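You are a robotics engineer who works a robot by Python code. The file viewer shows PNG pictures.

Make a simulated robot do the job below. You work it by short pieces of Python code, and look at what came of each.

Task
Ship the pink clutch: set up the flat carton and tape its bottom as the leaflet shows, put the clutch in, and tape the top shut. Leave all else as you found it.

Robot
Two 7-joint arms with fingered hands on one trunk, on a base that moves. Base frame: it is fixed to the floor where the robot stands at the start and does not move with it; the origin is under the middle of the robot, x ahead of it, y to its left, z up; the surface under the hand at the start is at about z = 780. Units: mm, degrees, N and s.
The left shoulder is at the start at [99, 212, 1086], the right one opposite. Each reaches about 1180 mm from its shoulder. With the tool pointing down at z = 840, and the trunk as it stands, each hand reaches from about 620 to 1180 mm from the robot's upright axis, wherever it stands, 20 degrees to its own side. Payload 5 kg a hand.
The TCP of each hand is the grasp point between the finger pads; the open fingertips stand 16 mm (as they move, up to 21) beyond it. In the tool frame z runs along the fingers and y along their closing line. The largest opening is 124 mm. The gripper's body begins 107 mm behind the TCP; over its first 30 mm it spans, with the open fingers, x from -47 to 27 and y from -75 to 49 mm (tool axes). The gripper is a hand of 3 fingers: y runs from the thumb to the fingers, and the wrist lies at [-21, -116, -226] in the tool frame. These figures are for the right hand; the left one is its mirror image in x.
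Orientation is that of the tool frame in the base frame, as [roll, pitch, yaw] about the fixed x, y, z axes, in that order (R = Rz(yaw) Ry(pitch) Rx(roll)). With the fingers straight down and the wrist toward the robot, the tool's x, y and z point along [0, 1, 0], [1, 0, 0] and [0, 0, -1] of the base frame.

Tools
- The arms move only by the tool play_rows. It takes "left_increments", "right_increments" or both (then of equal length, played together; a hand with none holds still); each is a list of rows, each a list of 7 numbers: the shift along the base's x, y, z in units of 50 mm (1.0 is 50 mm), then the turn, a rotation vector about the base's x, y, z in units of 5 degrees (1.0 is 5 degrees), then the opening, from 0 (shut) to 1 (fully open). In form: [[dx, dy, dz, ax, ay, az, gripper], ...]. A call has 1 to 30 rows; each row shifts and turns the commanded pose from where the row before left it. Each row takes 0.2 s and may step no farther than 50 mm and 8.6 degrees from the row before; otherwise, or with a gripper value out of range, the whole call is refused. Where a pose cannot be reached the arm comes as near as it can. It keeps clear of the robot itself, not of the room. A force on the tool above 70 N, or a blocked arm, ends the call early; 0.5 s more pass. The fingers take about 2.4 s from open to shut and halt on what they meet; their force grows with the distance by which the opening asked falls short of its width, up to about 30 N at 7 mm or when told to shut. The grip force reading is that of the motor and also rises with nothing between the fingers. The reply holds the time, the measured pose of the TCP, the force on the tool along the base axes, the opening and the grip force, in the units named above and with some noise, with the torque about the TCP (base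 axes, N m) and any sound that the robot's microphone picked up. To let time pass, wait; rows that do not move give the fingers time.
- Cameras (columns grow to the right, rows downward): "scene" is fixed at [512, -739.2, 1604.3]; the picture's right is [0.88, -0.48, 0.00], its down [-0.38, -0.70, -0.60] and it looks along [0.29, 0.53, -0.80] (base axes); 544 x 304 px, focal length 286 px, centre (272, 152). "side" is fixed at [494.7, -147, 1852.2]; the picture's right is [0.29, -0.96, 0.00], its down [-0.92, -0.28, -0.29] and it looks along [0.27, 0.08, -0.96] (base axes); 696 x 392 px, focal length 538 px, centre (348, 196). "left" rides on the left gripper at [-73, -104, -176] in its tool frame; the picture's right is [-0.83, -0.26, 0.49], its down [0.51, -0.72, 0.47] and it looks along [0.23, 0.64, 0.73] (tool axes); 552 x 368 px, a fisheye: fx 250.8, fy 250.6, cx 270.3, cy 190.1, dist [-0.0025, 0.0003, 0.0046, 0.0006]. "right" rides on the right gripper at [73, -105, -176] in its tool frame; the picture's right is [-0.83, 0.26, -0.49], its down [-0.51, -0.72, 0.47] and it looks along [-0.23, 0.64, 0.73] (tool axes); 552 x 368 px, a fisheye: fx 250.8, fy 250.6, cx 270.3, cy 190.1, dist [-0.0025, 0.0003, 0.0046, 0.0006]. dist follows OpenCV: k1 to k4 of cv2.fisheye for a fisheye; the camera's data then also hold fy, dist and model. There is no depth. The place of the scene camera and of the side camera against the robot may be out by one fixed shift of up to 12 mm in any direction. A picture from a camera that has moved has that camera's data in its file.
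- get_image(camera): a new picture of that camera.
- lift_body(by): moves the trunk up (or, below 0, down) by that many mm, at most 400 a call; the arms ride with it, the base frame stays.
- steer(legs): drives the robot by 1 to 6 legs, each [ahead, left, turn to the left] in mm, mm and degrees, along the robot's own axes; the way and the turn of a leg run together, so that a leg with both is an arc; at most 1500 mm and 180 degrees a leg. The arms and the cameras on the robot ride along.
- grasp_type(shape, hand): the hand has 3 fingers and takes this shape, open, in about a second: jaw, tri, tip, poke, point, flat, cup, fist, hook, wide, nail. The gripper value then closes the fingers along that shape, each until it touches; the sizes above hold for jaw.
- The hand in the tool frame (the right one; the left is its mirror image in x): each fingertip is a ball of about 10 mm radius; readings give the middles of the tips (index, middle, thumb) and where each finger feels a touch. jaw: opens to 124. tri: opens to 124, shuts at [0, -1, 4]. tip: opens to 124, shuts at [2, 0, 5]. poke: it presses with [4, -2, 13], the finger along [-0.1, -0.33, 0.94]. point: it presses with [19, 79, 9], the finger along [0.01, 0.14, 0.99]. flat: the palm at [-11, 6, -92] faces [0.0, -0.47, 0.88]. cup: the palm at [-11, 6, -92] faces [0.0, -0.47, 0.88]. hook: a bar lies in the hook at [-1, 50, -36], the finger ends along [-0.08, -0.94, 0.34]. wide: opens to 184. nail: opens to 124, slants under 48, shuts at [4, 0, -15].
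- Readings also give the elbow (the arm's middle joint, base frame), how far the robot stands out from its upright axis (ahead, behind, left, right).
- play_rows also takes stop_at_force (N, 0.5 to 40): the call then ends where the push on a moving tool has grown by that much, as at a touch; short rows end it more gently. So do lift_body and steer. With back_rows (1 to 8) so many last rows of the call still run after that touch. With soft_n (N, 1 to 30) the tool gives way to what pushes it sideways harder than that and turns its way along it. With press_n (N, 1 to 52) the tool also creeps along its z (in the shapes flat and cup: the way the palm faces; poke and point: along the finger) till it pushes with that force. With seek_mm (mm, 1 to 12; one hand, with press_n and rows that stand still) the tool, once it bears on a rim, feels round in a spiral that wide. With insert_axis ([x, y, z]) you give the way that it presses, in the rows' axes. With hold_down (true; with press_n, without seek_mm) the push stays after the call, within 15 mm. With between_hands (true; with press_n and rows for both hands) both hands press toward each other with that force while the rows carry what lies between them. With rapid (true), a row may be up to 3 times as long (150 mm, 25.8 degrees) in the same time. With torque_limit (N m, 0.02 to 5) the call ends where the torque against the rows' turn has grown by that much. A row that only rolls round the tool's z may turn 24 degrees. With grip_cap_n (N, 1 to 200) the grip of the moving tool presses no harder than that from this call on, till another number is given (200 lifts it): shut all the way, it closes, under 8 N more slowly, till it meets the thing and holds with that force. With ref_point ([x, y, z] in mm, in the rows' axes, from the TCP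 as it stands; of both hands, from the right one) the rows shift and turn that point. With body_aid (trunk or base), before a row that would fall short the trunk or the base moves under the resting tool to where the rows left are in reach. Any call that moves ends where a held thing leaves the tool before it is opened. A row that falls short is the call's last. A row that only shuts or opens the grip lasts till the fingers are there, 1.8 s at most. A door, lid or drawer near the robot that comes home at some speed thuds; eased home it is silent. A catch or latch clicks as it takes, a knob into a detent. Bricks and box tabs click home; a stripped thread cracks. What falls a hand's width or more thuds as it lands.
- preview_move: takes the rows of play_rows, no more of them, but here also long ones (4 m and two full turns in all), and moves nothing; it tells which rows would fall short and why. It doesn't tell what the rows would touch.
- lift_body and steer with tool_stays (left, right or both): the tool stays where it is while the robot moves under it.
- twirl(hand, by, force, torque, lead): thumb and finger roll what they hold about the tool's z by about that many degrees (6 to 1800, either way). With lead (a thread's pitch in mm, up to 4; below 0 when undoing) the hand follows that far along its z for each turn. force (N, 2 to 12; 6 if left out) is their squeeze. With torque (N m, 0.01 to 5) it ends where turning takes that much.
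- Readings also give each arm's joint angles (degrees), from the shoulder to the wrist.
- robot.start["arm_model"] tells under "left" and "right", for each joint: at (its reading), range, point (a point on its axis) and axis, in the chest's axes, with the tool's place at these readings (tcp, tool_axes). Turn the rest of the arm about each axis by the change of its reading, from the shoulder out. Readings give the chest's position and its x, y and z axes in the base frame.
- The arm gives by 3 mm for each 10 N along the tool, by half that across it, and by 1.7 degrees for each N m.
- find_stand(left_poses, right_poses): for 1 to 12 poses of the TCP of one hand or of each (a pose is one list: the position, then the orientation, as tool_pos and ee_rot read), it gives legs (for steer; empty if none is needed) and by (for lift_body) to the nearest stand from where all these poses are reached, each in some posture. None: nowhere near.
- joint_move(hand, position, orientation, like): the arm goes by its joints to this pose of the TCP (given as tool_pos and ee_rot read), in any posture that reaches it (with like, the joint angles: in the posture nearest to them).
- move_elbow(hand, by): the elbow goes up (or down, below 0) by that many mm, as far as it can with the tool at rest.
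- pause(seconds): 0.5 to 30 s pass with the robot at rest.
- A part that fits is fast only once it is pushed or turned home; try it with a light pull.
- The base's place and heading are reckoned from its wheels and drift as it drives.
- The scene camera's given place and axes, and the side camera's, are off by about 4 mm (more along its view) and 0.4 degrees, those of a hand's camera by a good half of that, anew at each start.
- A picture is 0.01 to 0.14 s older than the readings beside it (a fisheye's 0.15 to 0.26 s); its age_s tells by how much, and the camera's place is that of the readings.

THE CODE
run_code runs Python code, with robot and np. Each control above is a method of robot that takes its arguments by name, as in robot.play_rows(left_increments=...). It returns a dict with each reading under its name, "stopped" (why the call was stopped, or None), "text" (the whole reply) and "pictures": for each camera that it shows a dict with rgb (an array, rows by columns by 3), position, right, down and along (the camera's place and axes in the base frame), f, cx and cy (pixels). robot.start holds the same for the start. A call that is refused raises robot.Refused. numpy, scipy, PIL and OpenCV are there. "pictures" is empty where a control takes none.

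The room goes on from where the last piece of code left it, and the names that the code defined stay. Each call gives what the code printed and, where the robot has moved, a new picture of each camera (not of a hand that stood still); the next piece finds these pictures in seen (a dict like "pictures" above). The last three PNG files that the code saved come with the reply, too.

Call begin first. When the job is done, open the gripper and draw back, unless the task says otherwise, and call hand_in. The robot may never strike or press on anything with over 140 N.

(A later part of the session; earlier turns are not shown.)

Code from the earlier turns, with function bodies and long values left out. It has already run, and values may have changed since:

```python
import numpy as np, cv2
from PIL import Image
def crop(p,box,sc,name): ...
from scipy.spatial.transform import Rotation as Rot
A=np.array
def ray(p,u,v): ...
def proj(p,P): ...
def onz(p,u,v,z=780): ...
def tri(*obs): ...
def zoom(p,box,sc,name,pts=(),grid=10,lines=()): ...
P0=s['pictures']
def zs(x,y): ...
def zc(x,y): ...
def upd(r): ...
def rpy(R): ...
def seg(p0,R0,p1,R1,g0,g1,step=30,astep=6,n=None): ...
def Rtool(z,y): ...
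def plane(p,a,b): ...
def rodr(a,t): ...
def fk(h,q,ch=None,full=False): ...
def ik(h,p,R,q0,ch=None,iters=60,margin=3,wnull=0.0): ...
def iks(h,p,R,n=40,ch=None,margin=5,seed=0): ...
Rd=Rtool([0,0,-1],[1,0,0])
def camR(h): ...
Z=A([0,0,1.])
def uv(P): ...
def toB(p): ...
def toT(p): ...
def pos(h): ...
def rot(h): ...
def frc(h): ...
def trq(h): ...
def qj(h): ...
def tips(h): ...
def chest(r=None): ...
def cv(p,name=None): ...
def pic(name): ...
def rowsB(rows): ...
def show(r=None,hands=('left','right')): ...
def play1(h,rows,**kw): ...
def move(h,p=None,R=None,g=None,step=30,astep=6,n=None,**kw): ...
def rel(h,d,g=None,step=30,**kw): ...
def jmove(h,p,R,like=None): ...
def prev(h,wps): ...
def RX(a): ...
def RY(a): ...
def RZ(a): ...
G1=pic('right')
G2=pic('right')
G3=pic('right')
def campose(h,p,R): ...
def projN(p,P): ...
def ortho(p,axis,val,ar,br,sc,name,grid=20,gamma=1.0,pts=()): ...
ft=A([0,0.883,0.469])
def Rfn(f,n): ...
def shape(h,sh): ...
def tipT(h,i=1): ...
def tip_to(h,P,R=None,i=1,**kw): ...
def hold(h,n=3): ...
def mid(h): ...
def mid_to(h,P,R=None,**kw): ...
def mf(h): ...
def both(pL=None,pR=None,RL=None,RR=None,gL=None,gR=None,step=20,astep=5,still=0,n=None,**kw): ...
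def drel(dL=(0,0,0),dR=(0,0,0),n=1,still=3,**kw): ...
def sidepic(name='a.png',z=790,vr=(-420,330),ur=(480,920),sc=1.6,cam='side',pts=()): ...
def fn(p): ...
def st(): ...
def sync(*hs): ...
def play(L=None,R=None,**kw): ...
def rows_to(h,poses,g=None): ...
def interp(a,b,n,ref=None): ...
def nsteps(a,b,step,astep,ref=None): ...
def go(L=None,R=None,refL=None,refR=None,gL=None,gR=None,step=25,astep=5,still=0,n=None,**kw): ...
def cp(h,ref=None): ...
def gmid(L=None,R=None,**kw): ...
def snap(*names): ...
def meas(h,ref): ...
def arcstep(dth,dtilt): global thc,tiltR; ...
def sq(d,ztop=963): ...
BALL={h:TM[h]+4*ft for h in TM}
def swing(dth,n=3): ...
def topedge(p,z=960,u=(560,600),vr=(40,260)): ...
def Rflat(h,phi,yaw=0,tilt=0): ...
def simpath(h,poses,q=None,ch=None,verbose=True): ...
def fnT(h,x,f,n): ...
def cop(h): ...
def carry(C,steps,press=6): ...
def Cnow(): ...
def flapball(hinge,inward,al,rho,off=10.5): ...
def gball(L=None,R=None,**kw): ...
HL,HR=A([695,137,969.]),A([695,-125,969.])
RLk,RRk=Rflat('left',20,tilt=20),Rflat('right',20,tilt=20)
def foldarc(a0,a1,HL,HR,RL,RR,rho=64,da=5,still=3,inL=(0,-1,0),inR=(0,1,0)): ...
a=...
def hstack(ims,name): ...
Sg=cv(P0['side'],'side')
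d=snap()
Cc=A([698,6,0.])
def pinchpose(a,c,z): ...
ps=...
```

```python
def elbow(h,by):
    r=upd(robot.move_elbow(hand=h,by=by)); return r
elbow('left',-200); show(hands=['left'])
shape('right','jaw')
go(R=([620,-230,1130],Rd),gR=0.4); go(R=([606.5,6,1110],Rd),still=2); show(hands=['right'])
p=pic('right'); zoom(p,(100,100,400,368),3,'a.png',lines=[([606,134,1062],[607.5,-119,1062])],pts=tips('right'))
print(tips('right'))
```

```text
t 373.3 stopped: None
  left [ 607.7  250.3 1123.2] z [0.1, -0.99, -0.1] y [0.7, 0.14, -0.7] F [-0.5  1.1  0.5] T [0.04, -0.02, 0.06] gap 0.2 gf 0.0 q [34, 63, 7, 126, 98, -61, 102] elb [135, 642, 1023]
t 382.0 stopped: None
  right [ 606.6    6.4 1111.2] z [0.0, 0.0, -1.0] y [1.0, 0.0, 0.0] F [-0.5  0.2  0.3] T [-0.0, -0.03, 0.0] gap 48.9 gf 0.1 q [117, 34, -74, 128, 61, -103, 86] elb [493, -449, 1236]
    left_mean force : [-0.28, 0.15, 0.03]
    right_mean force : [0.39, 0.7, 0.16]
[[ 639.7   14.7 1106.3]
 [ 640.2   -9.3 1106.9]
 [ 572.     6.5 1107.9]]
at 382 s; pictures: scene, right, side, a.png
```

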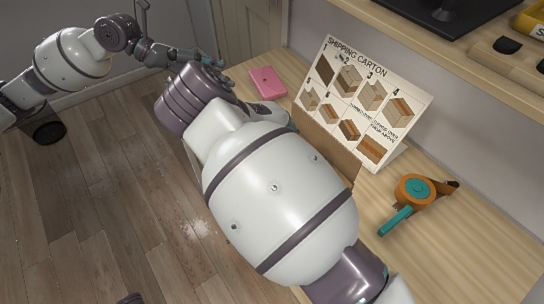

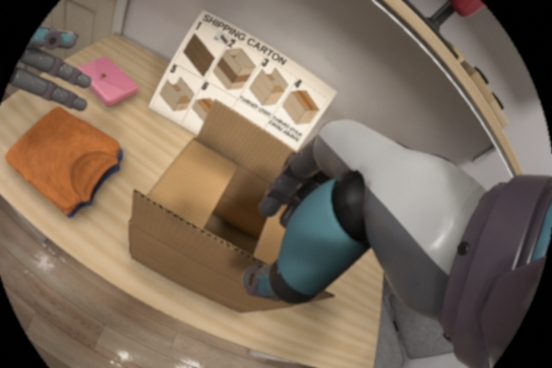

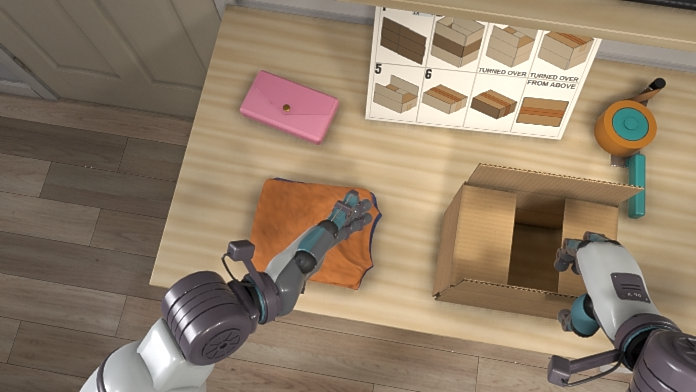

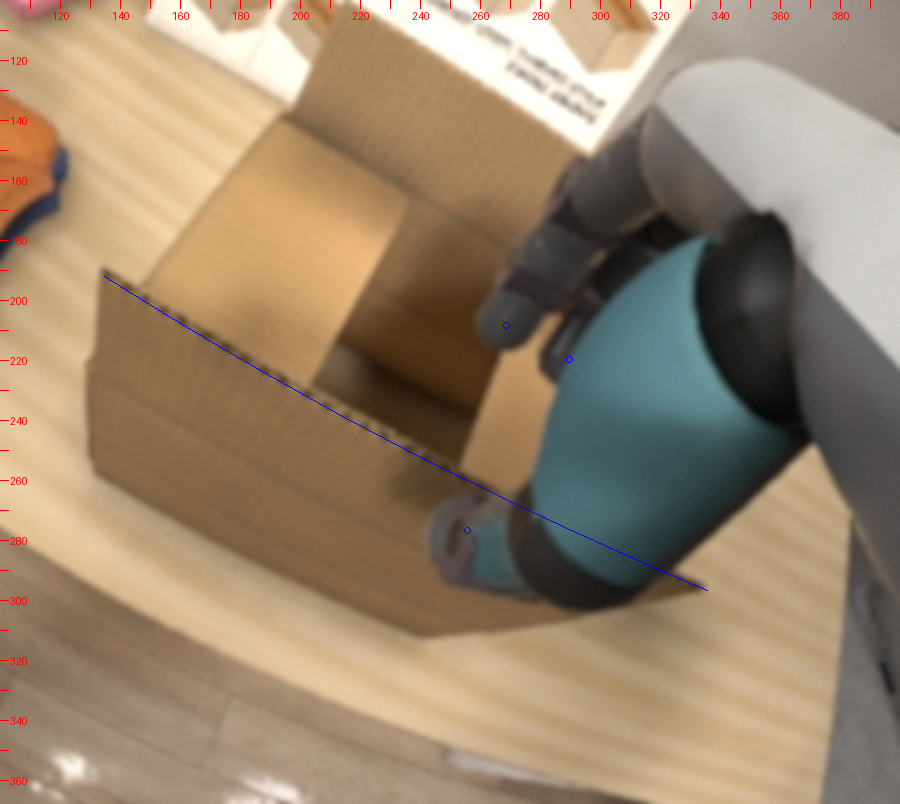

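```python
go(R=([607,6,1025],Rd),step=20,still=1); 
r=play(R=[[0,0,0,0,0,0,0.0]]*6,grip_cap_n=12); show(hands=['right']); print(tips('right'))
Cc=A([698,6,0.])
ps=[]
for t in np.arange(1,7)/6: ps.append(pinchpose(0,Cc+A([14,0,0])*t,1025))
for t in np.arange(1,16)/30: ps.append(pinchpose(90*t,Cc+A([14,-16*t,0]),1025))
r=play(R=rows_to('right',ps+[ps[-1]]*3)); show(hands=['right']); d=snap()
```

```text
t 386.5 stopped: None
  right [ 607.9    5.  1026.5] z [0.0, 0.0, -1.0] y [1.0, 0.0, 0.0] F [-0.1 -0.2  0. ] T [-0.01, -0.01, -0.01] gap 0.0 gf 11.9 q [111, 35, -80, 129, 52, -99, 88] elb [485, -455, 1185]
    left_mean force : [0.15, -0.01, -0.09]
    right_mean force : [0.33, -0.03, 0.08]
    right_touch : [[8.6, -2.0, 5.2], [-15.0, -2.4, 3.9], [0.4, -4.7, 3.1]]
[[ 612.8   14.  1021.7]
 [ 614.    -9.3 1022.2]
 [ 593.4    4.9 1024. ]]
t 391.4 stopped: None
  right [ 647.9  -68.3 1026.8] z [0.0, 0.0, -1.0] y [0.71, 0.71, 0.0] F [ 0.8 -0.3  1.7] T [0.04, -0.02, -0.05] gap 0.0 gf 11.8 q [109, 52, -77, 122, 72, -65, 28] elb [397, -562, 1189]
    left_mean force : [0.24, 0.11, 0.22]
    right_mean force : [0.18, -0.48, 1.34]
    right_touch : [[8.4, -1.0, 4.8], [-14.8, -3.1, 5.7], [-0.9, -5.3, 4.4]]
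at 391 s; pictures: scene, right, side
```

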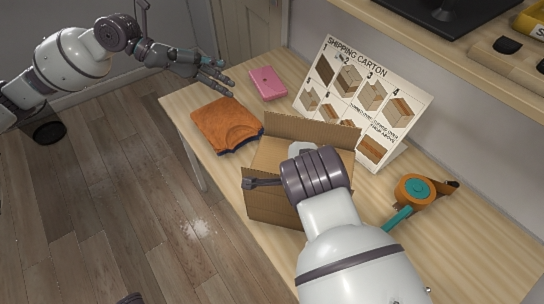

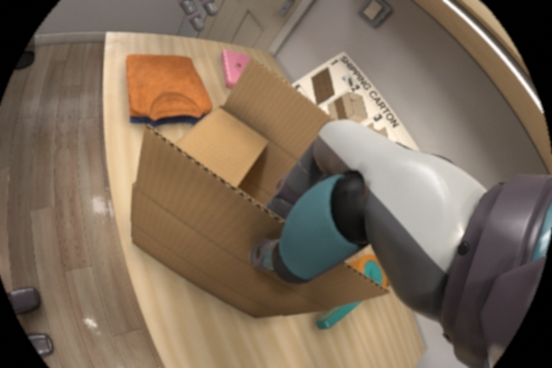

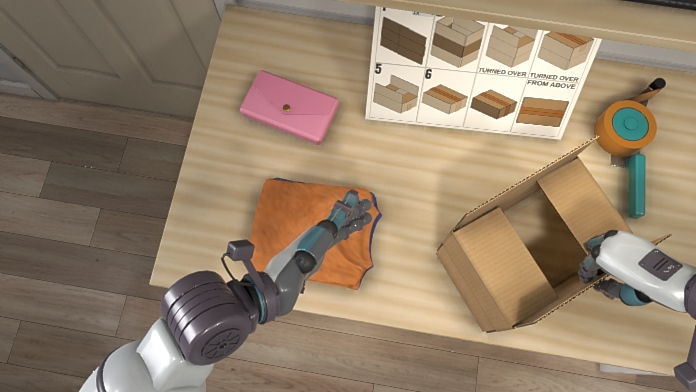

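```python
ps=[]
for t in np.arange(16,33)/30: ps.append(pinchpose(90*t,Cc+A([14,-16*min(t,1),0]),1026.5))
r=play(R=rows_to('right',ps+[ps[-1]]*3)); show(hands=['right']); d=snap(); ortho(d['side'],'z',1062,(-180,200),(530,880),2.5,'a.png')
```

```text
t 395.7 stopped: None
  right [ 721.9 -101.9 1027. ] z [-0.0, 0.0, -1.0] y [-0.11, 0.99, 0.0] F [ 0.6 -0.2  0.6] T [0.02, 0.01, -0.04] gap 0.0 gf 12.5 q [107, 44, -72, 94, 110, -76, -49] elb [439, -516, 1171]
    left_mean force : [0.01, 0.28, -0.05]
    right_mean force : [0.29, 0.2, -0.48]
    right_touch : [[8.3, -0.7, 5.1], [-14.1, -3.1, 4.6], [-1.8, -5.0, 4.1]]
at 396 s; pictures: scene, right, side, a.png
```

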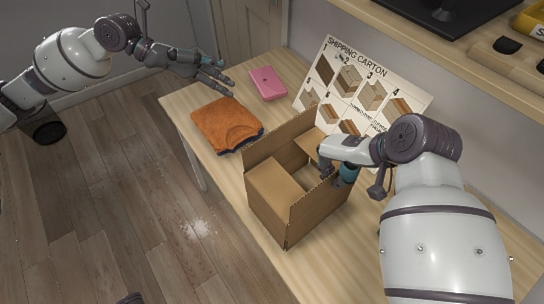

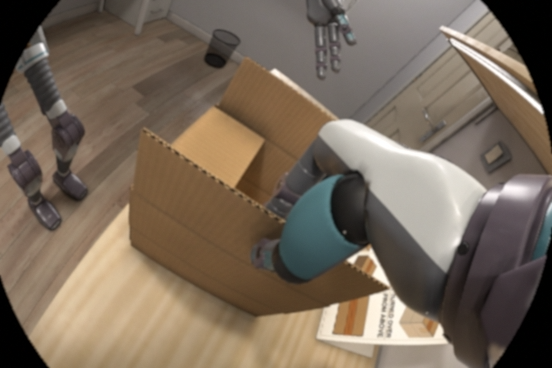

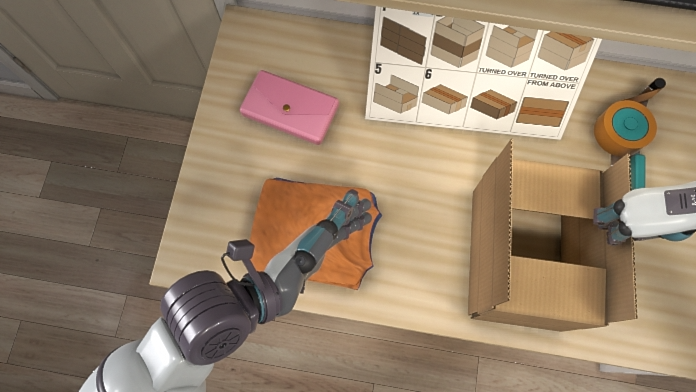

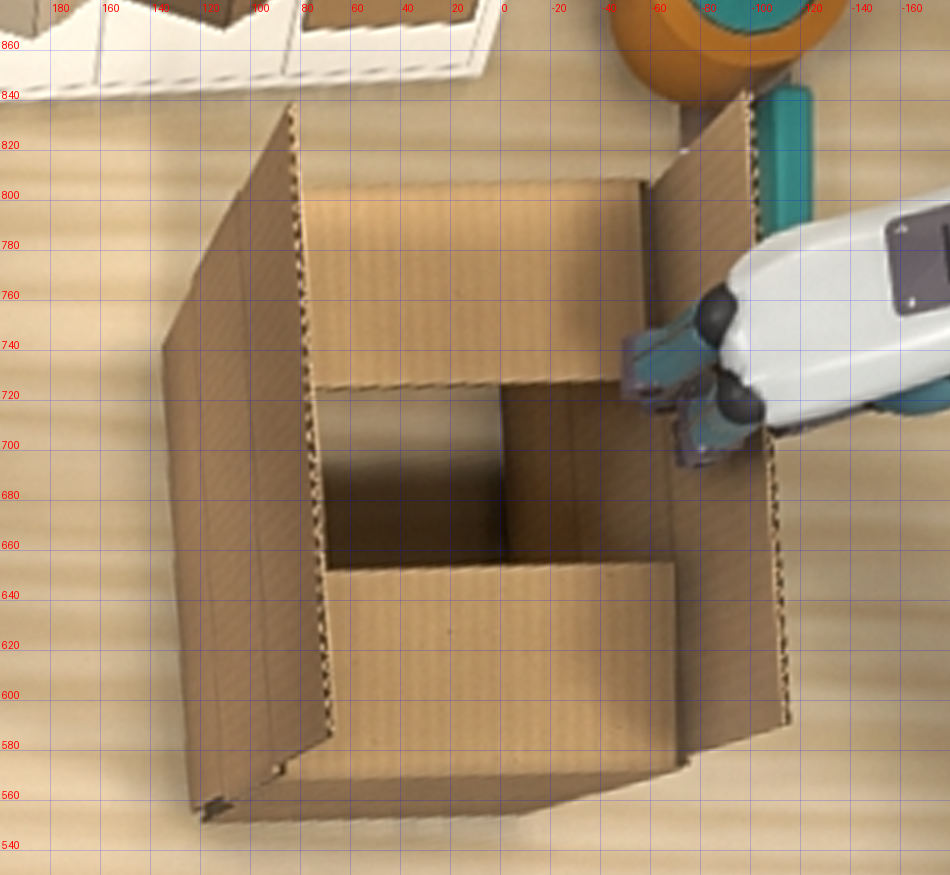

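```python
ps=[pinchpose(a,Cc+A([14,-16,0]),1026.5) for a in (94.5,93,91.5,90.5)]
r=play(R=rows_to('right',ps+[ps[-1]]*2))
r=play(R=[[0,0,0,0,0,0,0.3]]*4); go(R=(cp('right')+[0,0,90],None)); go(R=([690,-260,1110],None))
d=snap(); hstack([ortho(d['side'],'z',z,(-150,130),(540,880),2.5,None) for z in(1062,972)],'a.png')
```

```text
at 402 s; pictures: scene, right, side, a.png
```

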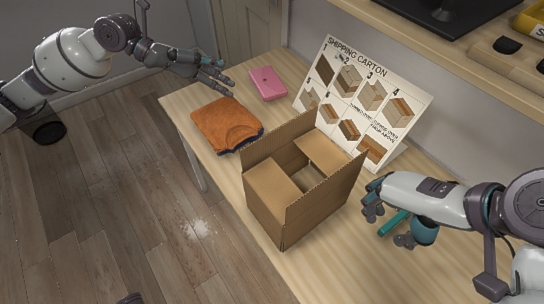

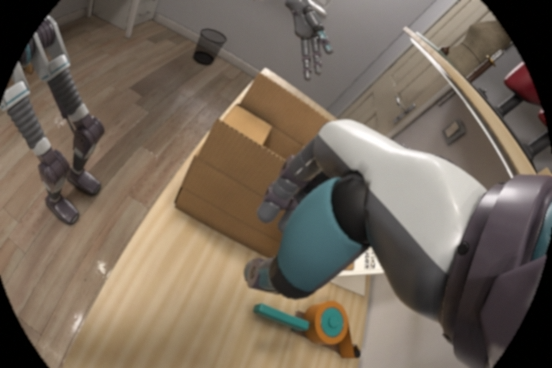

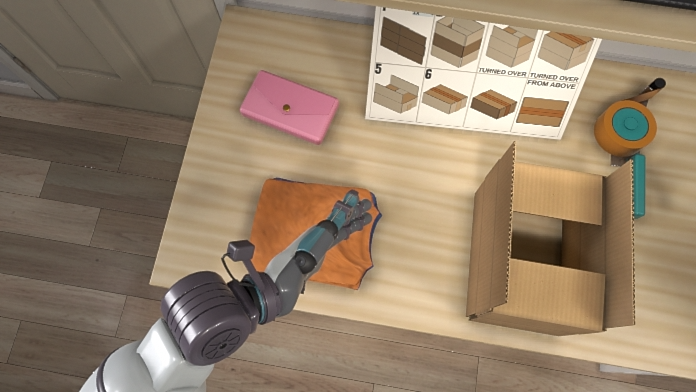

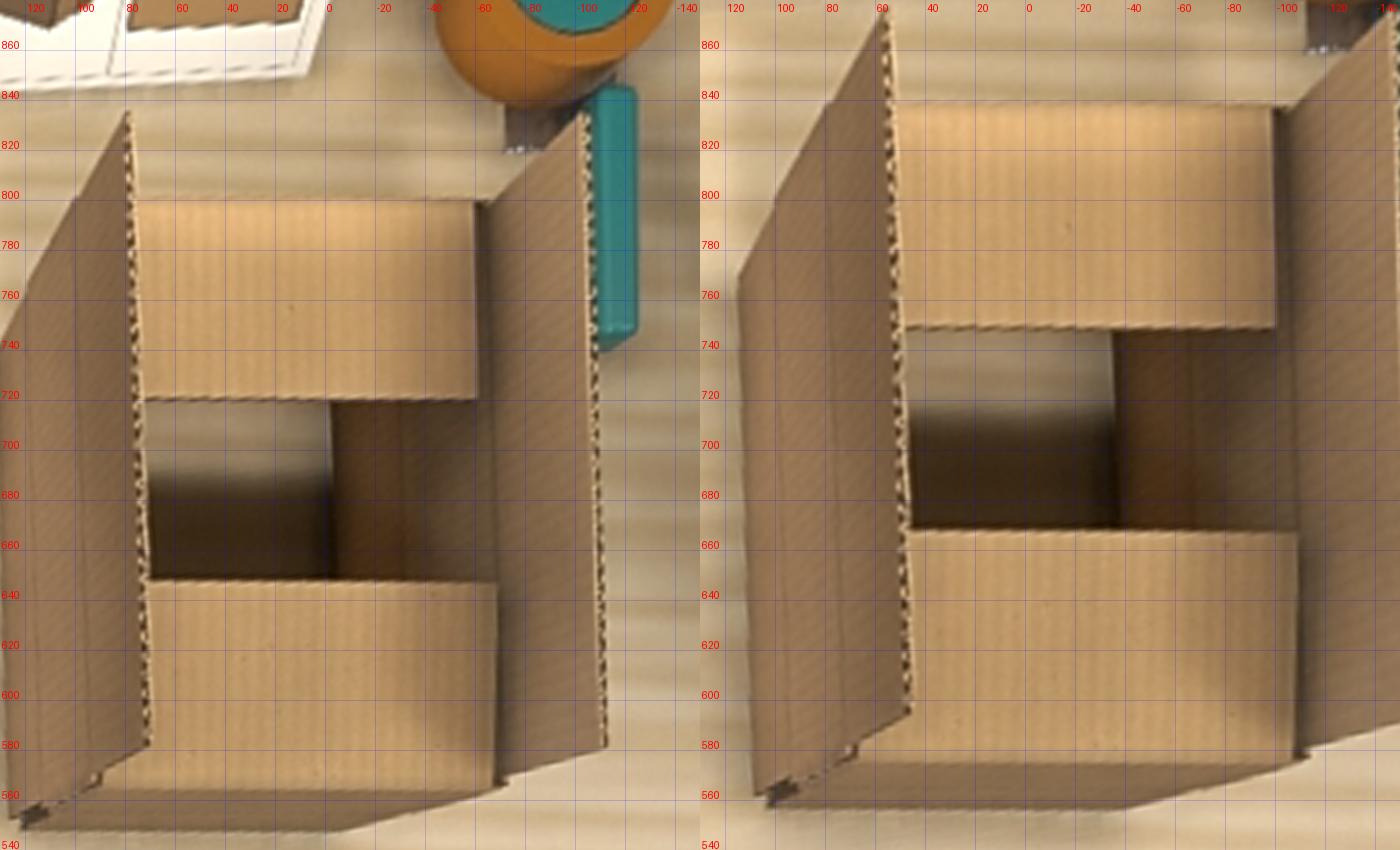

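```python
def Rpalm(psi,dip,roll=0):
    f=A([np.sin(np.radians(psi)),-np.cos(np.radians(psi)),0]); side=np.cross(Z,f)
    return Rot.from_rotvec(f*roll,degrees=True)*Rot.from_rotvec(side*dip,degrees=True)*Rfn(f,-Z)
print(Rpalm(21,25).apply(ft))
HL,HR=A([708,75,972.]),A([708,-108,972.])
R1=Rpalm(25,30)
ps=[(flapball(HL,[0,-1,0],a,66)-R1.apply(BALL['left']),R1) for a in(-15,0,45,90)]
R2=Rpalm(21,1); ps+=[(A(p)-R2.apply(BALL['left']),R2) for p in([650,10,984],[650,-35,984],[650,40,984],[650,-35,897])]
simpath('left',ps)
# gun poses
Rpick=RZ(90)*Rd
GT=A([-188.,-32,8])   # roller centre in tool frame (first guess)
def Rgun(e,yaw=0):
    h=A([np.cos(np.radians(e)),0,np.sin(np.radians(e))]); return RZ(yaw)*Rot.from_matrix(np.column_stack([h,np.cross([0,1,0],h),[0,1,0]]))
ps=[(A([933,-238,900.]),Rpick),(A([933,-238,812.]),Rpick),(A([933,-238,1000.]),Rpick)]
simpath('right',ps); print()
for zt in (975,885):
    ps=[(A(c)-Rgun(e).apply(GT),Rgun(e)) for c,e in[([880,-200,zt],80),([852,-16,zt-50],70),([852,-16,zt],75),([840,-16,zt+11],90),([700,-16,zt+11],110),([575,-16,zt+11],135),([563,-16,zt],150),([563,-16,zt-60],150),([563,-16,zt-70],115)]]
    q=A([80,50,-40,110,90,-60,120.])
    simpath('right',ps,q); print()
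```

```text
[ 0.3 -0.8 -0.4]
l [ 637.  217. 1017.] q [ 71.  49. -27. 116.  83. -89. -17.] e 0.1 elb [ 320.  567. 1018.] wr [ 611.  323. 1246.]
l [ 637.  200. 1022.] q [ 72.  48. -28. 117.  82. -90. -15.] e 0.3 elb [ 332.  558. 1016.] wr [ 611.  307. 1251.]
l [ 637.  150. 1010.] q [ 74.  43. -31. 118.  78. -90. -11.] e 0.0 elb [ 355.  530. 1003.] wr [ 611.  257. 1239.]
l [637. 123. 966.] q [ 71.  41. -34. 118.  73. -87. -11.] e 0.0 elb [351. 517. 980.] wr [ 611.  230. 1196.]
l [596. 106. 905.] q [ 44.  46. -21. 122.  86. -56. -34.] e 0.0 elb [201. 549. 912.] wr [ 543.  306. 1053.]
l [596.  61. 905.] q [ 47.  42. -25. 123.  79. -56. -29.] e 0.0 elb [223. 525. 897.] wr [ 543.  261. 1053.]
l [596. 136. 905.] q [ 42.  49. -19. 121.  90. -55. -37.] e 0.1 elb [187. 569. 928.] wr [ 543.  336. 1053.]
l [596.  61. 818.] q [ 41.  41. -28. 118.  80. -50. -38.] e 0.2 elb [192. 516. 877.] wr [542. 261. 967.]
r [ 933. -238.  900.] q [105.  26. -71.  36. 109. -84. -84.] e 0.0 elb [ 513. -386. 1147.] wr [ 954. -354. 1125.]
r [ 933. -238.  812.] q [101.  21. -71.  27. 109. -81. -92.] e 0.0 elb [ 517. -350. 1112.] wr [ 954. -354. 1037.]
r [ 933. -238. 1000.] q [111.  27. -71.  39. 110. -88. -79.] e 0.2 elb [ 514. -397. 1193.] wr [ 954. -354. 1225.]

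r [ 944. -208. 1155.] q [ 80.  36. -26.  72. 108. -51.  42.] e 0.1 elb [ 408. -476. 1013.] wr [ 826. -434. 1154.]
r [ 946.  -24. 1091.] q [ 81.  29. -39.  77.  95. -40.  63.] e 0.0 elb [ 437. -419.  997.] wr [ 830. -249. 1110.]
r [ 932.  -24. 1148.] q [ 83.  30. -39.  82.  93. -39.  65.] e 0.0 elb [ 438. -432. 1011.] wr [ 814. -249. 1158.]
r [ 872.  -24. 1174.] q [ 76.  33. -35.  93.  92. -31.  56.] e 0.2 elb [ 403. -455.  982.] wr [ 756. -249. 1153.]
r [ 666.  -24. 1174.] q [ 57.  46. -30. 123.  83. -14.  53.] e 0.1 elb [ 273. -537.  944.] wr [ 564. -249. 1114.]
r [ 465.  -24. 1142.] q [ 49.  66. -47. 141.  63.  22.  46.] e 0.7 elb [ 178. -634. 1035.] wr [ 399. -250. 1044.]
r [ 416.  -24. 1097.] q [ 47.  67. -55. 139.  44.  35.  43.] e 0.3 elb [ 166. -636. 1034.] wr [ 377. -250.  986.]
r [ 416.  -24. 1037.] q [ 45.  65. -59. 133.  38.  40.  44.] e 0.1 elb [ 163. -627. 1015.] wr [ 377. -250.  926.]
r [ 513.  -24. 1089.] q [ 45.  62. -43. 137.  80.  11.  44.] e 0.2 elb [ 173. -619. 1003.] wr [ 417. -250. 1021.]

r [ 944. -208. 1065.] q [ 74.  34. -24.  68. 111. -51.  33.] e 0.0 elb [ 393. -461.  976.] wr [ 826. -434. 1064.]
r [ 946.  -24. 1001.] q [ 76.  26. -38.  72.  99. -39.  52.] e 0.0 elb [ 419. -402.  958.] wr [ 830. -249. 1020.]
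r [ 932.  -24. 1058.] q [ 76.  29. -38.  79.  97. -37.  55.] e 0.0 elb [ 417. -419.  969.] wr [ 814. -249. 1068.]
r [ 872.  -24. 1084.] q [ 69.  31. -33.  90.  98. -30.  43.] e 0.0 elb [ 376. -437.  936.] wr [ 756. -250. 1063.]
r [ 666.  -24. 1084.] q [ 45.  38. -24. 119. 101. -19.  23.] e 0.0 elb [ 224. -489.  871.] wr [ 564. -249. 1024.]
r [ 465.  -24. 1052.] q [ 15.  21.  -5. 134. 119. -38. -27.] e 0.1 elb [   8. -376.  787.] wr [ 398. -250.  955.]
r [ 416.  -24. 1007.] q [  8.  12.  -1. 130. 127. -55. -51.] e 0.0 elb [ -47. -307.  778.] wr [ 377. -249.  896.]
r [416. -24. 947.] q [  7.  10.  -1. 124. 129. -61. -58.] e 0.0 elb [ -61. -291.  779.] wr [ 377. -249.  836.]
r [513. -24. 999.] q [ 17.  30. -12. 130. 112. -26.  -7.] e 0.1 elb [  35. -443.  815.] wr [ 417. -250.  931.]
at 402 s; pictures: none, as the robot has not moved
```

```python
go(R=([660,-230,1150],RRk)); shape('right','flat'); sync()
HL,HR=A([708,75,972.]),A([708,-108,972.])
gball(L=([700,200,1040],R1),R=([708,-190,1050],RRk))
gball(L=(flapball(HL,[0,-1,0],-12,66),R1),R=(flapball(HR,[0,1,0],-12,66),RRk),still=2); show()
a=-12
for a1 in (5,20,35,50):
    foldarc(a,a1,HL,HR,R1,RRk,rho=66); a=a1
    if max(np.linalg.norm(mf('left')),np.linalg.norm(mf('right')))>11: break
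d=snap()
```

```text
t 419.2 stopped: None
  left [ 639.2  214.5 1017.9] z [-0.02, 0.03, -1.0] y [0.43, -0.9, -0.04] F [-0.7  0.4 -0.3] T [-0.02, 0.01, -0.01] gap 0.2 gf 0.0 q [71, 47, -24, 116, 82, -92, -16] elb [325, 552, 1001]
  right [ 677.7  -92.2 1161.5] z [0.05, 0.99, -0.13] y [0.34, -0.14, -0.93] F [-0.   1.2  0.2] T [0.0, 0.02, -0.03] gap 119.1 gf 0.1 q [121, 64, -85, 117, 112, -51, 128] elb [314, -624, 1246]
    left_mean force : [0.18, -0.13, 0.35]
    right_mean force : [0.68, -0.11, -0.08]
5 L [ 710.7   84.5 1039.6] F[-0.4  1.6 -0.2] tip[ 14.8 104.1 -82.2] tch [-22. 101. -85.] - - | R [ 705.7 -114.8 1042.4] F[-0.  -1.3  0.1] tip[-14.  105.9 -84.8] tch - [-16. 109. -77.] - 
20 L [ 710.    68.6 1038.8] F[ 0.1  5.3 -0.1] tip[ 16.2 103.4 -81.2] tch [-23. 100. -84.] [ 10. 115. -84.] - | R [ 704.5 -101.2 1040.2] F[-0.3 -5.   1. ] tip[-14.6 105.4 -84. ] tch - [-15. 109. -76.] - 
35 L [ 711.7   52.8 1035.1] F[-0.3  6.6  1.5] tip[ 14.9 104.3 -81.9] tch - [ 10. 114. -87.] - | R [ 706.9  -87.  1036.3] F[ 0.1 -7.7  0.9] tip[-14.5 104.5 -81.9] tch - [-16. 110. -78.] - 
50 L [ 709.6   36.  1026.6] F[-0.1  4.5  2.2] tip[ 14.3 105.7 -85. ] tch - [  9. 115. -90.] - | R [ 707.8  -70.8 1027.9] F[ 0.3 -6.   2. ] tip[-15.5 103.6 -82.4] tch - [-19. 113. -80.] -
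at 426 s; pictures: scene, right, left, side
```

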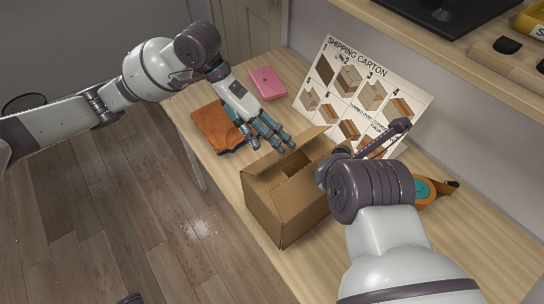

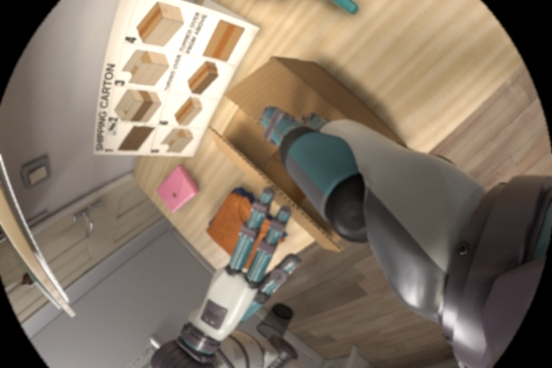

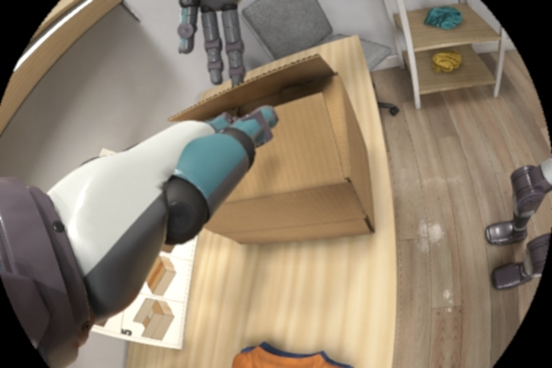

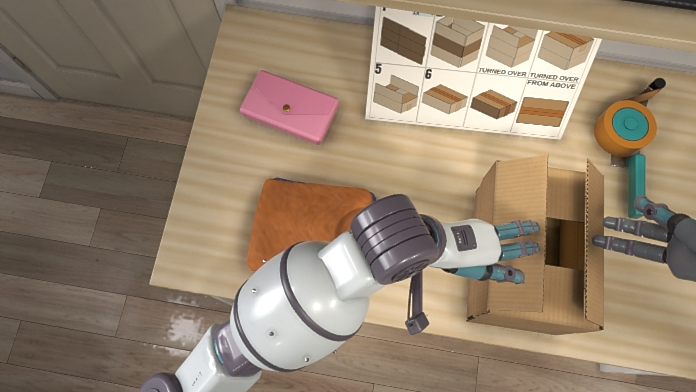

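```python
a=50
for a1 in (62,72,80,84,88,91,94):
    foldarc(a,a1,HL,HR,R1,RRk,rho=66); a=a1
    if max(mf('left')[2],mf('right')[2])>7.5: break
d=snap('side','scene','left','right'); ortho(d['side'],'z',975,(-150,130),(540,880),2.5,'a.png')
```

```text
62 L [ 709.7   27.1 1019.2] F[1.2 2.6 4.5] tip[ 15.9 104.3 -79. ] tch - [ 14. 110. -75.] - | R [ 705.7  -59.1 1017.3] F[-0.5 -4.5  5.5] tip[-13.9 104.7 -80.8] tch - [-21. 114. -85.] - 
72 L [ 710.9   21.  1008.8] F[0.8 3.4 3.4] tip[ 13.9 103.3 -86.4] tch - [ 11. 110. -83.] - | R [ 706.2  -51.7 1009.6] F[-0.9 -3.3  5.6] tip[-16.1 103.8 -82.3] tch - [-21. 115. -87.] - 
80 L [ 709.8   16.5 1000.1] F[0.4 1.3 4.4] tip[ 15.2 103.9 -76.4] tch - [ 15. 109. -71.] - | R [707.  -47.2 999.5] F[-0.7 -3.1  5. ] tip[-15.9 104.7 -80.6] tch - [-20. 115. -85.] - 
84 L [710.1  15.6 994.7] F[0.5 1.1 3.2] tip[ 15.6 103.7 -85.9] tch - [ 14. 108. -80.] - | R [706.  -44.8 995.6] F[-0.6 -1.9  5.6] tip[-15.6 104.7 -82. ] tch - [-21. 115. -87.] - 
88 L [708.8  13.5 989.7] F[0.5 1.1 4. ] tip[ 14.7 104.3 -81.6] tch - [ 15. 109. -76.] - | R [705.5 -45.1 990.7] F[-0.8 -2.   5. ] tip[-15.5 104.7 -82.7] tch - [-21. 115. -86.] - 
91 L [709.7  11.7 986.5] F[0.3 0.7 3.6] tip[ 15.1 104.6 -82.4] tch - [ 15. 108. -77.] - | R [707.2 -44.4 986.6] F[-0.7 -1.4  4.9] tip[-15.4 103.5 -79.5] tch - [-21. 115. -84.] - 
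94 L [708.4  12.5 982.8] F[0.8 0.9 3.5] tip[ 15.1 104.6 -82.4] tch - [ 14. 109. -77.] - | R [706.4 -43.8 986.3] F[-1.1 -1.2  9.3] tip[-14.7 103.3 -81.1] tch - [-22. 114. -83.] -
at 435 s; pictures: scene, right, left, side, a.png
```

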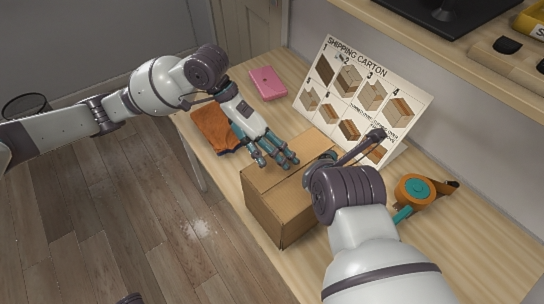

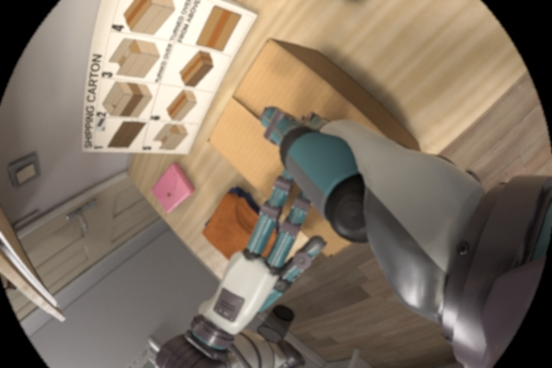

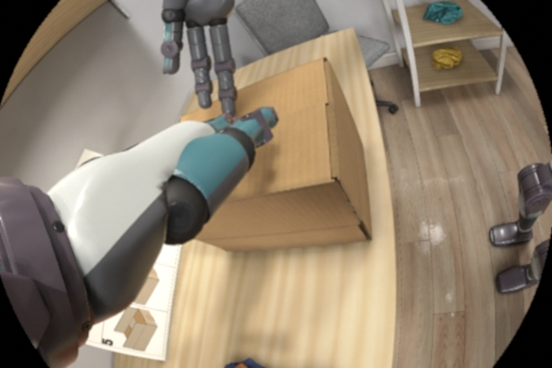

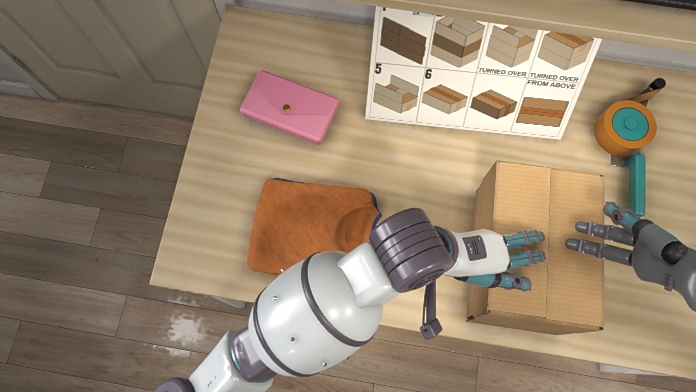

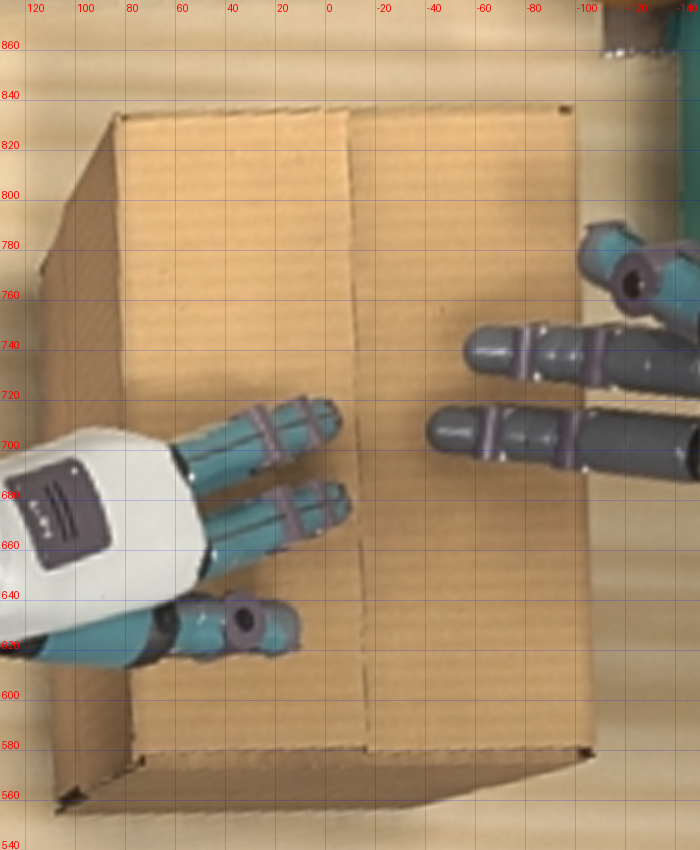

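```python
def lb(): return cp('left',BALL['left'])
print(lb(),meas('left',BALL['left']))
gball(L=(lb()+[-20,0,-0.5],Rpalm(23,15)),R=(None,None),n=5,still=3); st()
gball(L=(lb()+[-30,0,-0.5],Rpalm(21,6)),R=(None,None),n=6,still=3); st()
gball(L=(lb()+[-8,-20,0],Rpalm(21,4)),R=(None,None),n=6,still=3); st()
gball(L=(lb()+[0,-20,0],None),R=(None,None),n=6,still=3); st(); print(cop('left'),tips('left'))
d=snap('side','scene','left','right'); ortho(d['side'],'z',975,(-150,130),(540,880),2.5,'a.png')
```

```text
[708.    8.4 977.9] [709.9   9.3 980.8]
L [688.3  13.9 979.9] F[ 2.4 -0.8  3.4] tip[ 14.8 105.  -82. ] tch - [ 15. 107. -74.] - | R [706.9 -42.4 986.3] F[-1.6  0.5 10.3] tip[-15.2 102.7 -83.9] tch - [-21. 114. -86.] - 
L [659.8  13.5 981. ] F[1.4 0.3 3.2] tip[ 14.4 104.8 -82.4] tch - [ 14. 105. -75.] - | R [706.7 -45.4 986.3] F[-1.3 -0.2 11.2] tip[-15.1 103.9 -80.1] tch - [-22. 115. -85.] - 
L [650.5  -5.2 980.6] F[0.9 1.7 3.1] tip[ 14.4 104.8 -82.4] tch - [ 16. 106. -74.] - | R [705.8 -44.5 987.2] F[-2.  -2.5 11.6] tip[-15.4 104.3 -82.9] tch - [-21. 115. -88.] - 
L [649.7 -26.1 981. ] F[0.1 1.  2.9] tip[ 14.4 104.8 -82.4] tch [-15.  81. -77.] [ 15. 100. -76.] - | R [706.4 -44.3 987.2] F[-1.5 -1.9 11.2] tip[-15.4 104.3 -82.9] tch - [-21. 115. -87.] - 
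[ 23.9  79.2 -74. ] [[615.5 -25.9 983.4]
 [649.1 -27.8 982.5]
 [561.4  14.3 987.5]]
at 444 s; pictures: scene, left, side, a.png
```

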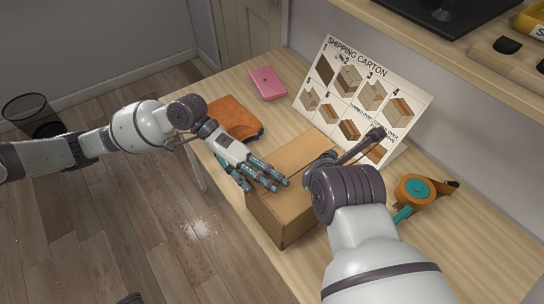

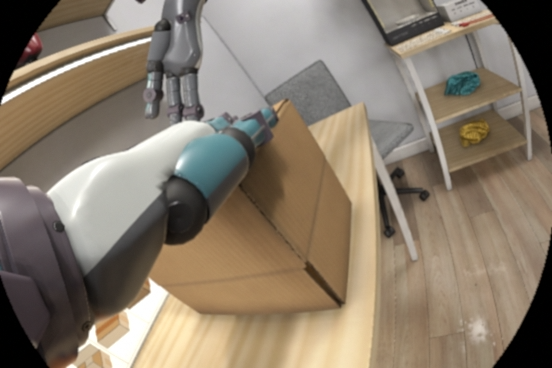

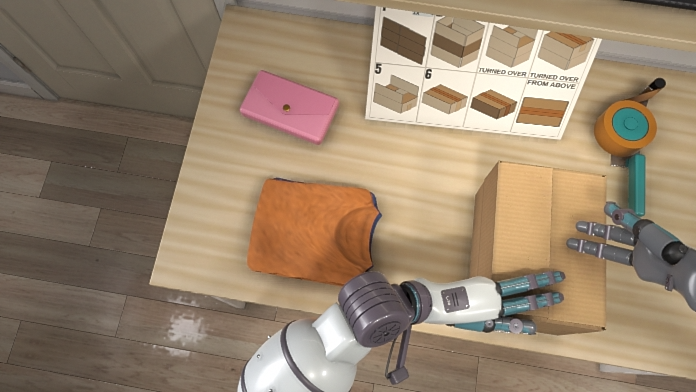

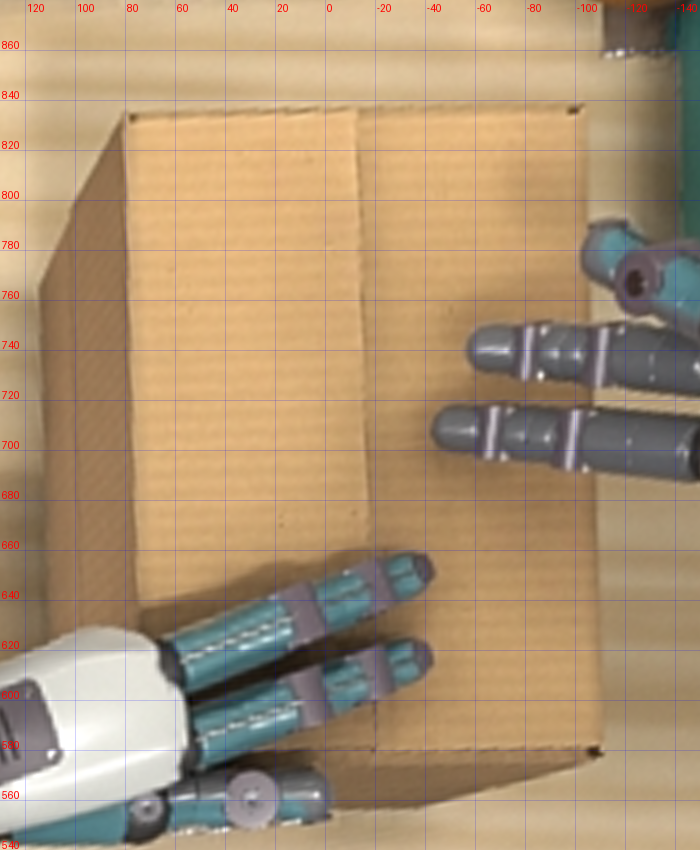

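```python
drel([0,-3,0],[0,0,0],n=2); st()
for i in range(8):
    drel([0,0.3,-2],[0,0,1.0]); st()
    if mf('left')[2]>9: break
for i in range(4):
    drel([0,0,-1 if mf('left')[2]<12 else 0],[0,0,2]); st()
drel([0,0,0],[0,-10,50],n=5); st()
d=snap('side','scene','left','right'); ortho(d['side'],'z',975,(-150,130),(540,880),2.5,'a.png')
```

```text
L [649.3 -29.6 980.3] F[0.1 1.4 2.8] tip[ 14.5 105.  -84.7] tch [-15.  73. -78.] [ 15. 105. -75.] - | R [707.1 -45.5 986.2] F[-1.1 -2.3 10.1] tip[-14.5 103.6 -82.7] tch - [-21. 115. -85.] - 
L [649.4 -28.8 979.5] F[-0.4 -0.5  5.1] tip[ 15.5 104.8 -81.9] tch [-16.  86. -77.] [ 15. 104. -74.] - | R [706.1 -43.9 987.7] F[-1.  -0.7  8.6] tip[-15.  104.8 -82.7] tch - [-21. 115. -86.] - 
L [648.9 -28.5 979.3] F[-0.9 -0.1  6.6] tip[ 14.4 105.5 -83.2] tch [-16.  87. -76.] [ 15. 105. -76.] - | R [706.2 -43.3 988.1] F[0.4 0.2 6.4] tip[-15.  104.8 -82.7] tch - [-20. 114. -87.] - 
L [649.8 -28.2 976.9] F[-0.8 -0.8  8.7] tip[ 15.  105.5 -83.9] tch [-16.  86. -77.] [ 14. 105. -76.] - | R [706.6 -42.8 987.9] F[0.  0.1 5.9] tip[-15.3 104.2 -82.8] tch - [-20. 115. -87.] - 
L [648.6 -28.3 978.5] F[-0.  -1.2 11. ] tip[ 15.  105.5 -83.9] tch [-16.  87. -77.] [ 14. 104. -76.] - | R [707.4 -42.3 988. ] F[0.7 0.2 3.2] tip[-15.  105.7 -82.8] tch - [-22. 115. -87.] - 
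L [648.4 -27.9 979. ] F[ 0.4 -1.4 13.1] tip[ 15.2 104.1 -82.7] tch [-16.  88. -77.] [ 16. 105. -76.] - | R [708.1 -42.9 988.3] F[0.  0.1 0.6] tip[-15.  104.3 -82.4] tch - - - 
L [648.5 -27.9 978.9] F[ 0.8 -1.2 13.6] tip[ 15.2 104.1 -82.7] tch [-16.  88. -76.] [ 16. 105. -75.] - | R [707.9 -41.7 988.2] F[ 0.1 -0.1  0.2] tip[-15.  104.3 -82.4] tch - - - 
L [648.8 -27.9 979. ] F[ 0.8 -1.3 13.9] tip[ 15.2 104.1 -82.7] tch [-16.  87. -75.] [ 15. 105. -76.] - | R [708.  -42.4 990.8] F[-0.4 -0.1 -0.1] tip[-15.  104.3 -82.4] tch - - - 
L [648.7 -27.7 979. ] F[ 0.1 -0.5 13.6] tip[ 15.2 104.1 -82.7] tch [-16.  88. -76.] [ 14. 105. -76.] - | R [708.5 -42.5 993. ] F[ 0.4  0.3 -0.3] tip[-15.  104.3 -82.4] tch - - - 
L [648.6 -27.2 979.3] F[ 0.3 -0.5 13.2] tip[ 15.2 104.1 -82.7] tch [-16.  87. -76.] [ 15. 103. -75.] - | R [ 705.9  -53.4 1043.1] F[-0.1  0.   0.3] tip[-15.  104.3 -82.4] tch - - -
at 457 s; pictures: scene, right, left, side, a.png
```

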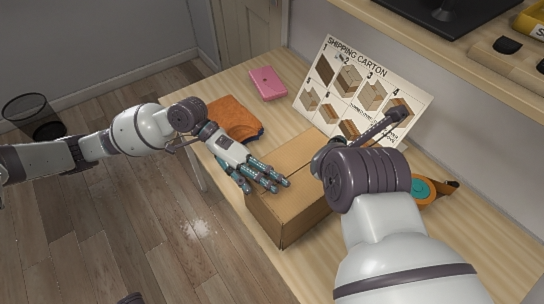

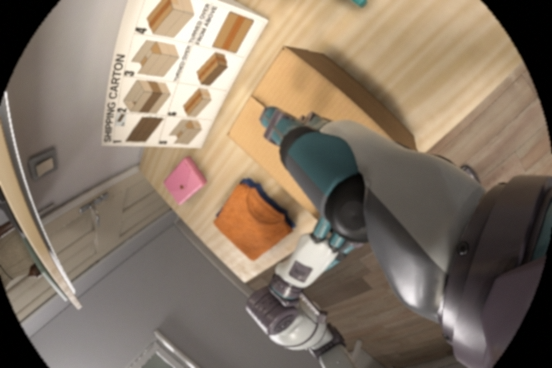

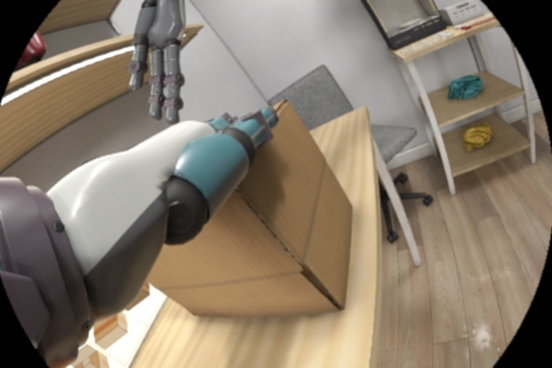

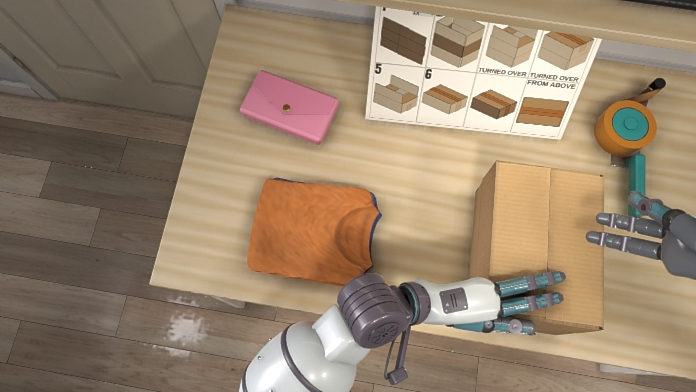

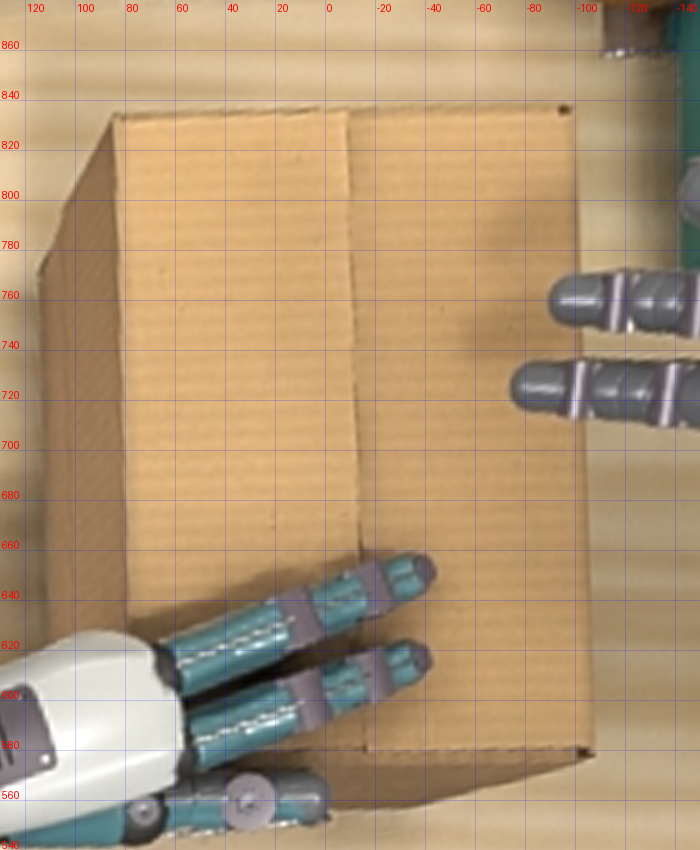

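```python
drel([0,0,2.5]); st()
gball(R=([700,-230,1080],None))
go(R=([720,-300,1050],RZ(45)*Rd)); shape('right','jaw'); sync('right'); show(hands=['right'])
print(prev('right',[([925,-238,920],Rpick),([925,-238,812],Rpick)]))
simpath('right',[(A([820,-280,980.]),RZ(70)*Rd),(A([925,-238,920.]),Rpick),(A([925,-238,812.]),Rpick)]);
```

```text
L [649.4 -26.8 980.5] F[-0.3 -0.7 13.2] tip[ 15.5 103.7 -80. ] tch [-16.  90. -72.] [ 15. 104. -73.] - | R [ 705.8  -53.5 1043. ] F[-0.   0.1  0.1] tip[-15.  104.3 -82.4] tch - - - 
t 467.2 stopped: None
  right [ 720.  -300.3 1048.9] z [0.01, 0.0, -1.0] y [0.71, 0.71, 0.01] F [ 0.2 -0.5  0.3] T [0.03, 0.01, 0.01] gap 118.4 gf 0.2 q [114, 68, -80, 106, 95, -60, -8] elb [285, -642, 1220]
    left_touch : [[-15.5, 111.1, -28.0], [14.6, 126.8, -17.8], None]
every row is in reach
r [ 820. -280.  980.] q [110.  52. -80.  80. 111. -66. -48.] e 0.3 elb [ 392. -567. 1188.] wr [ 800. -396. 1206.]
r [ 925. -238.  920.] q [109.  28. -79.  41. 116. -82. -82.] e 0.0 elb [ 507. -408. 1166.] wr [ 946. -354. 1145.]
r [ 925. -238.  812.] q [103.  24. -79.  32. 116. -78. -90.] e 0.0 elb [ 511. -375. 1116.] wr [ 946. -354. 1037.]
at 467 s; pictures: scene, right, left, side
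```

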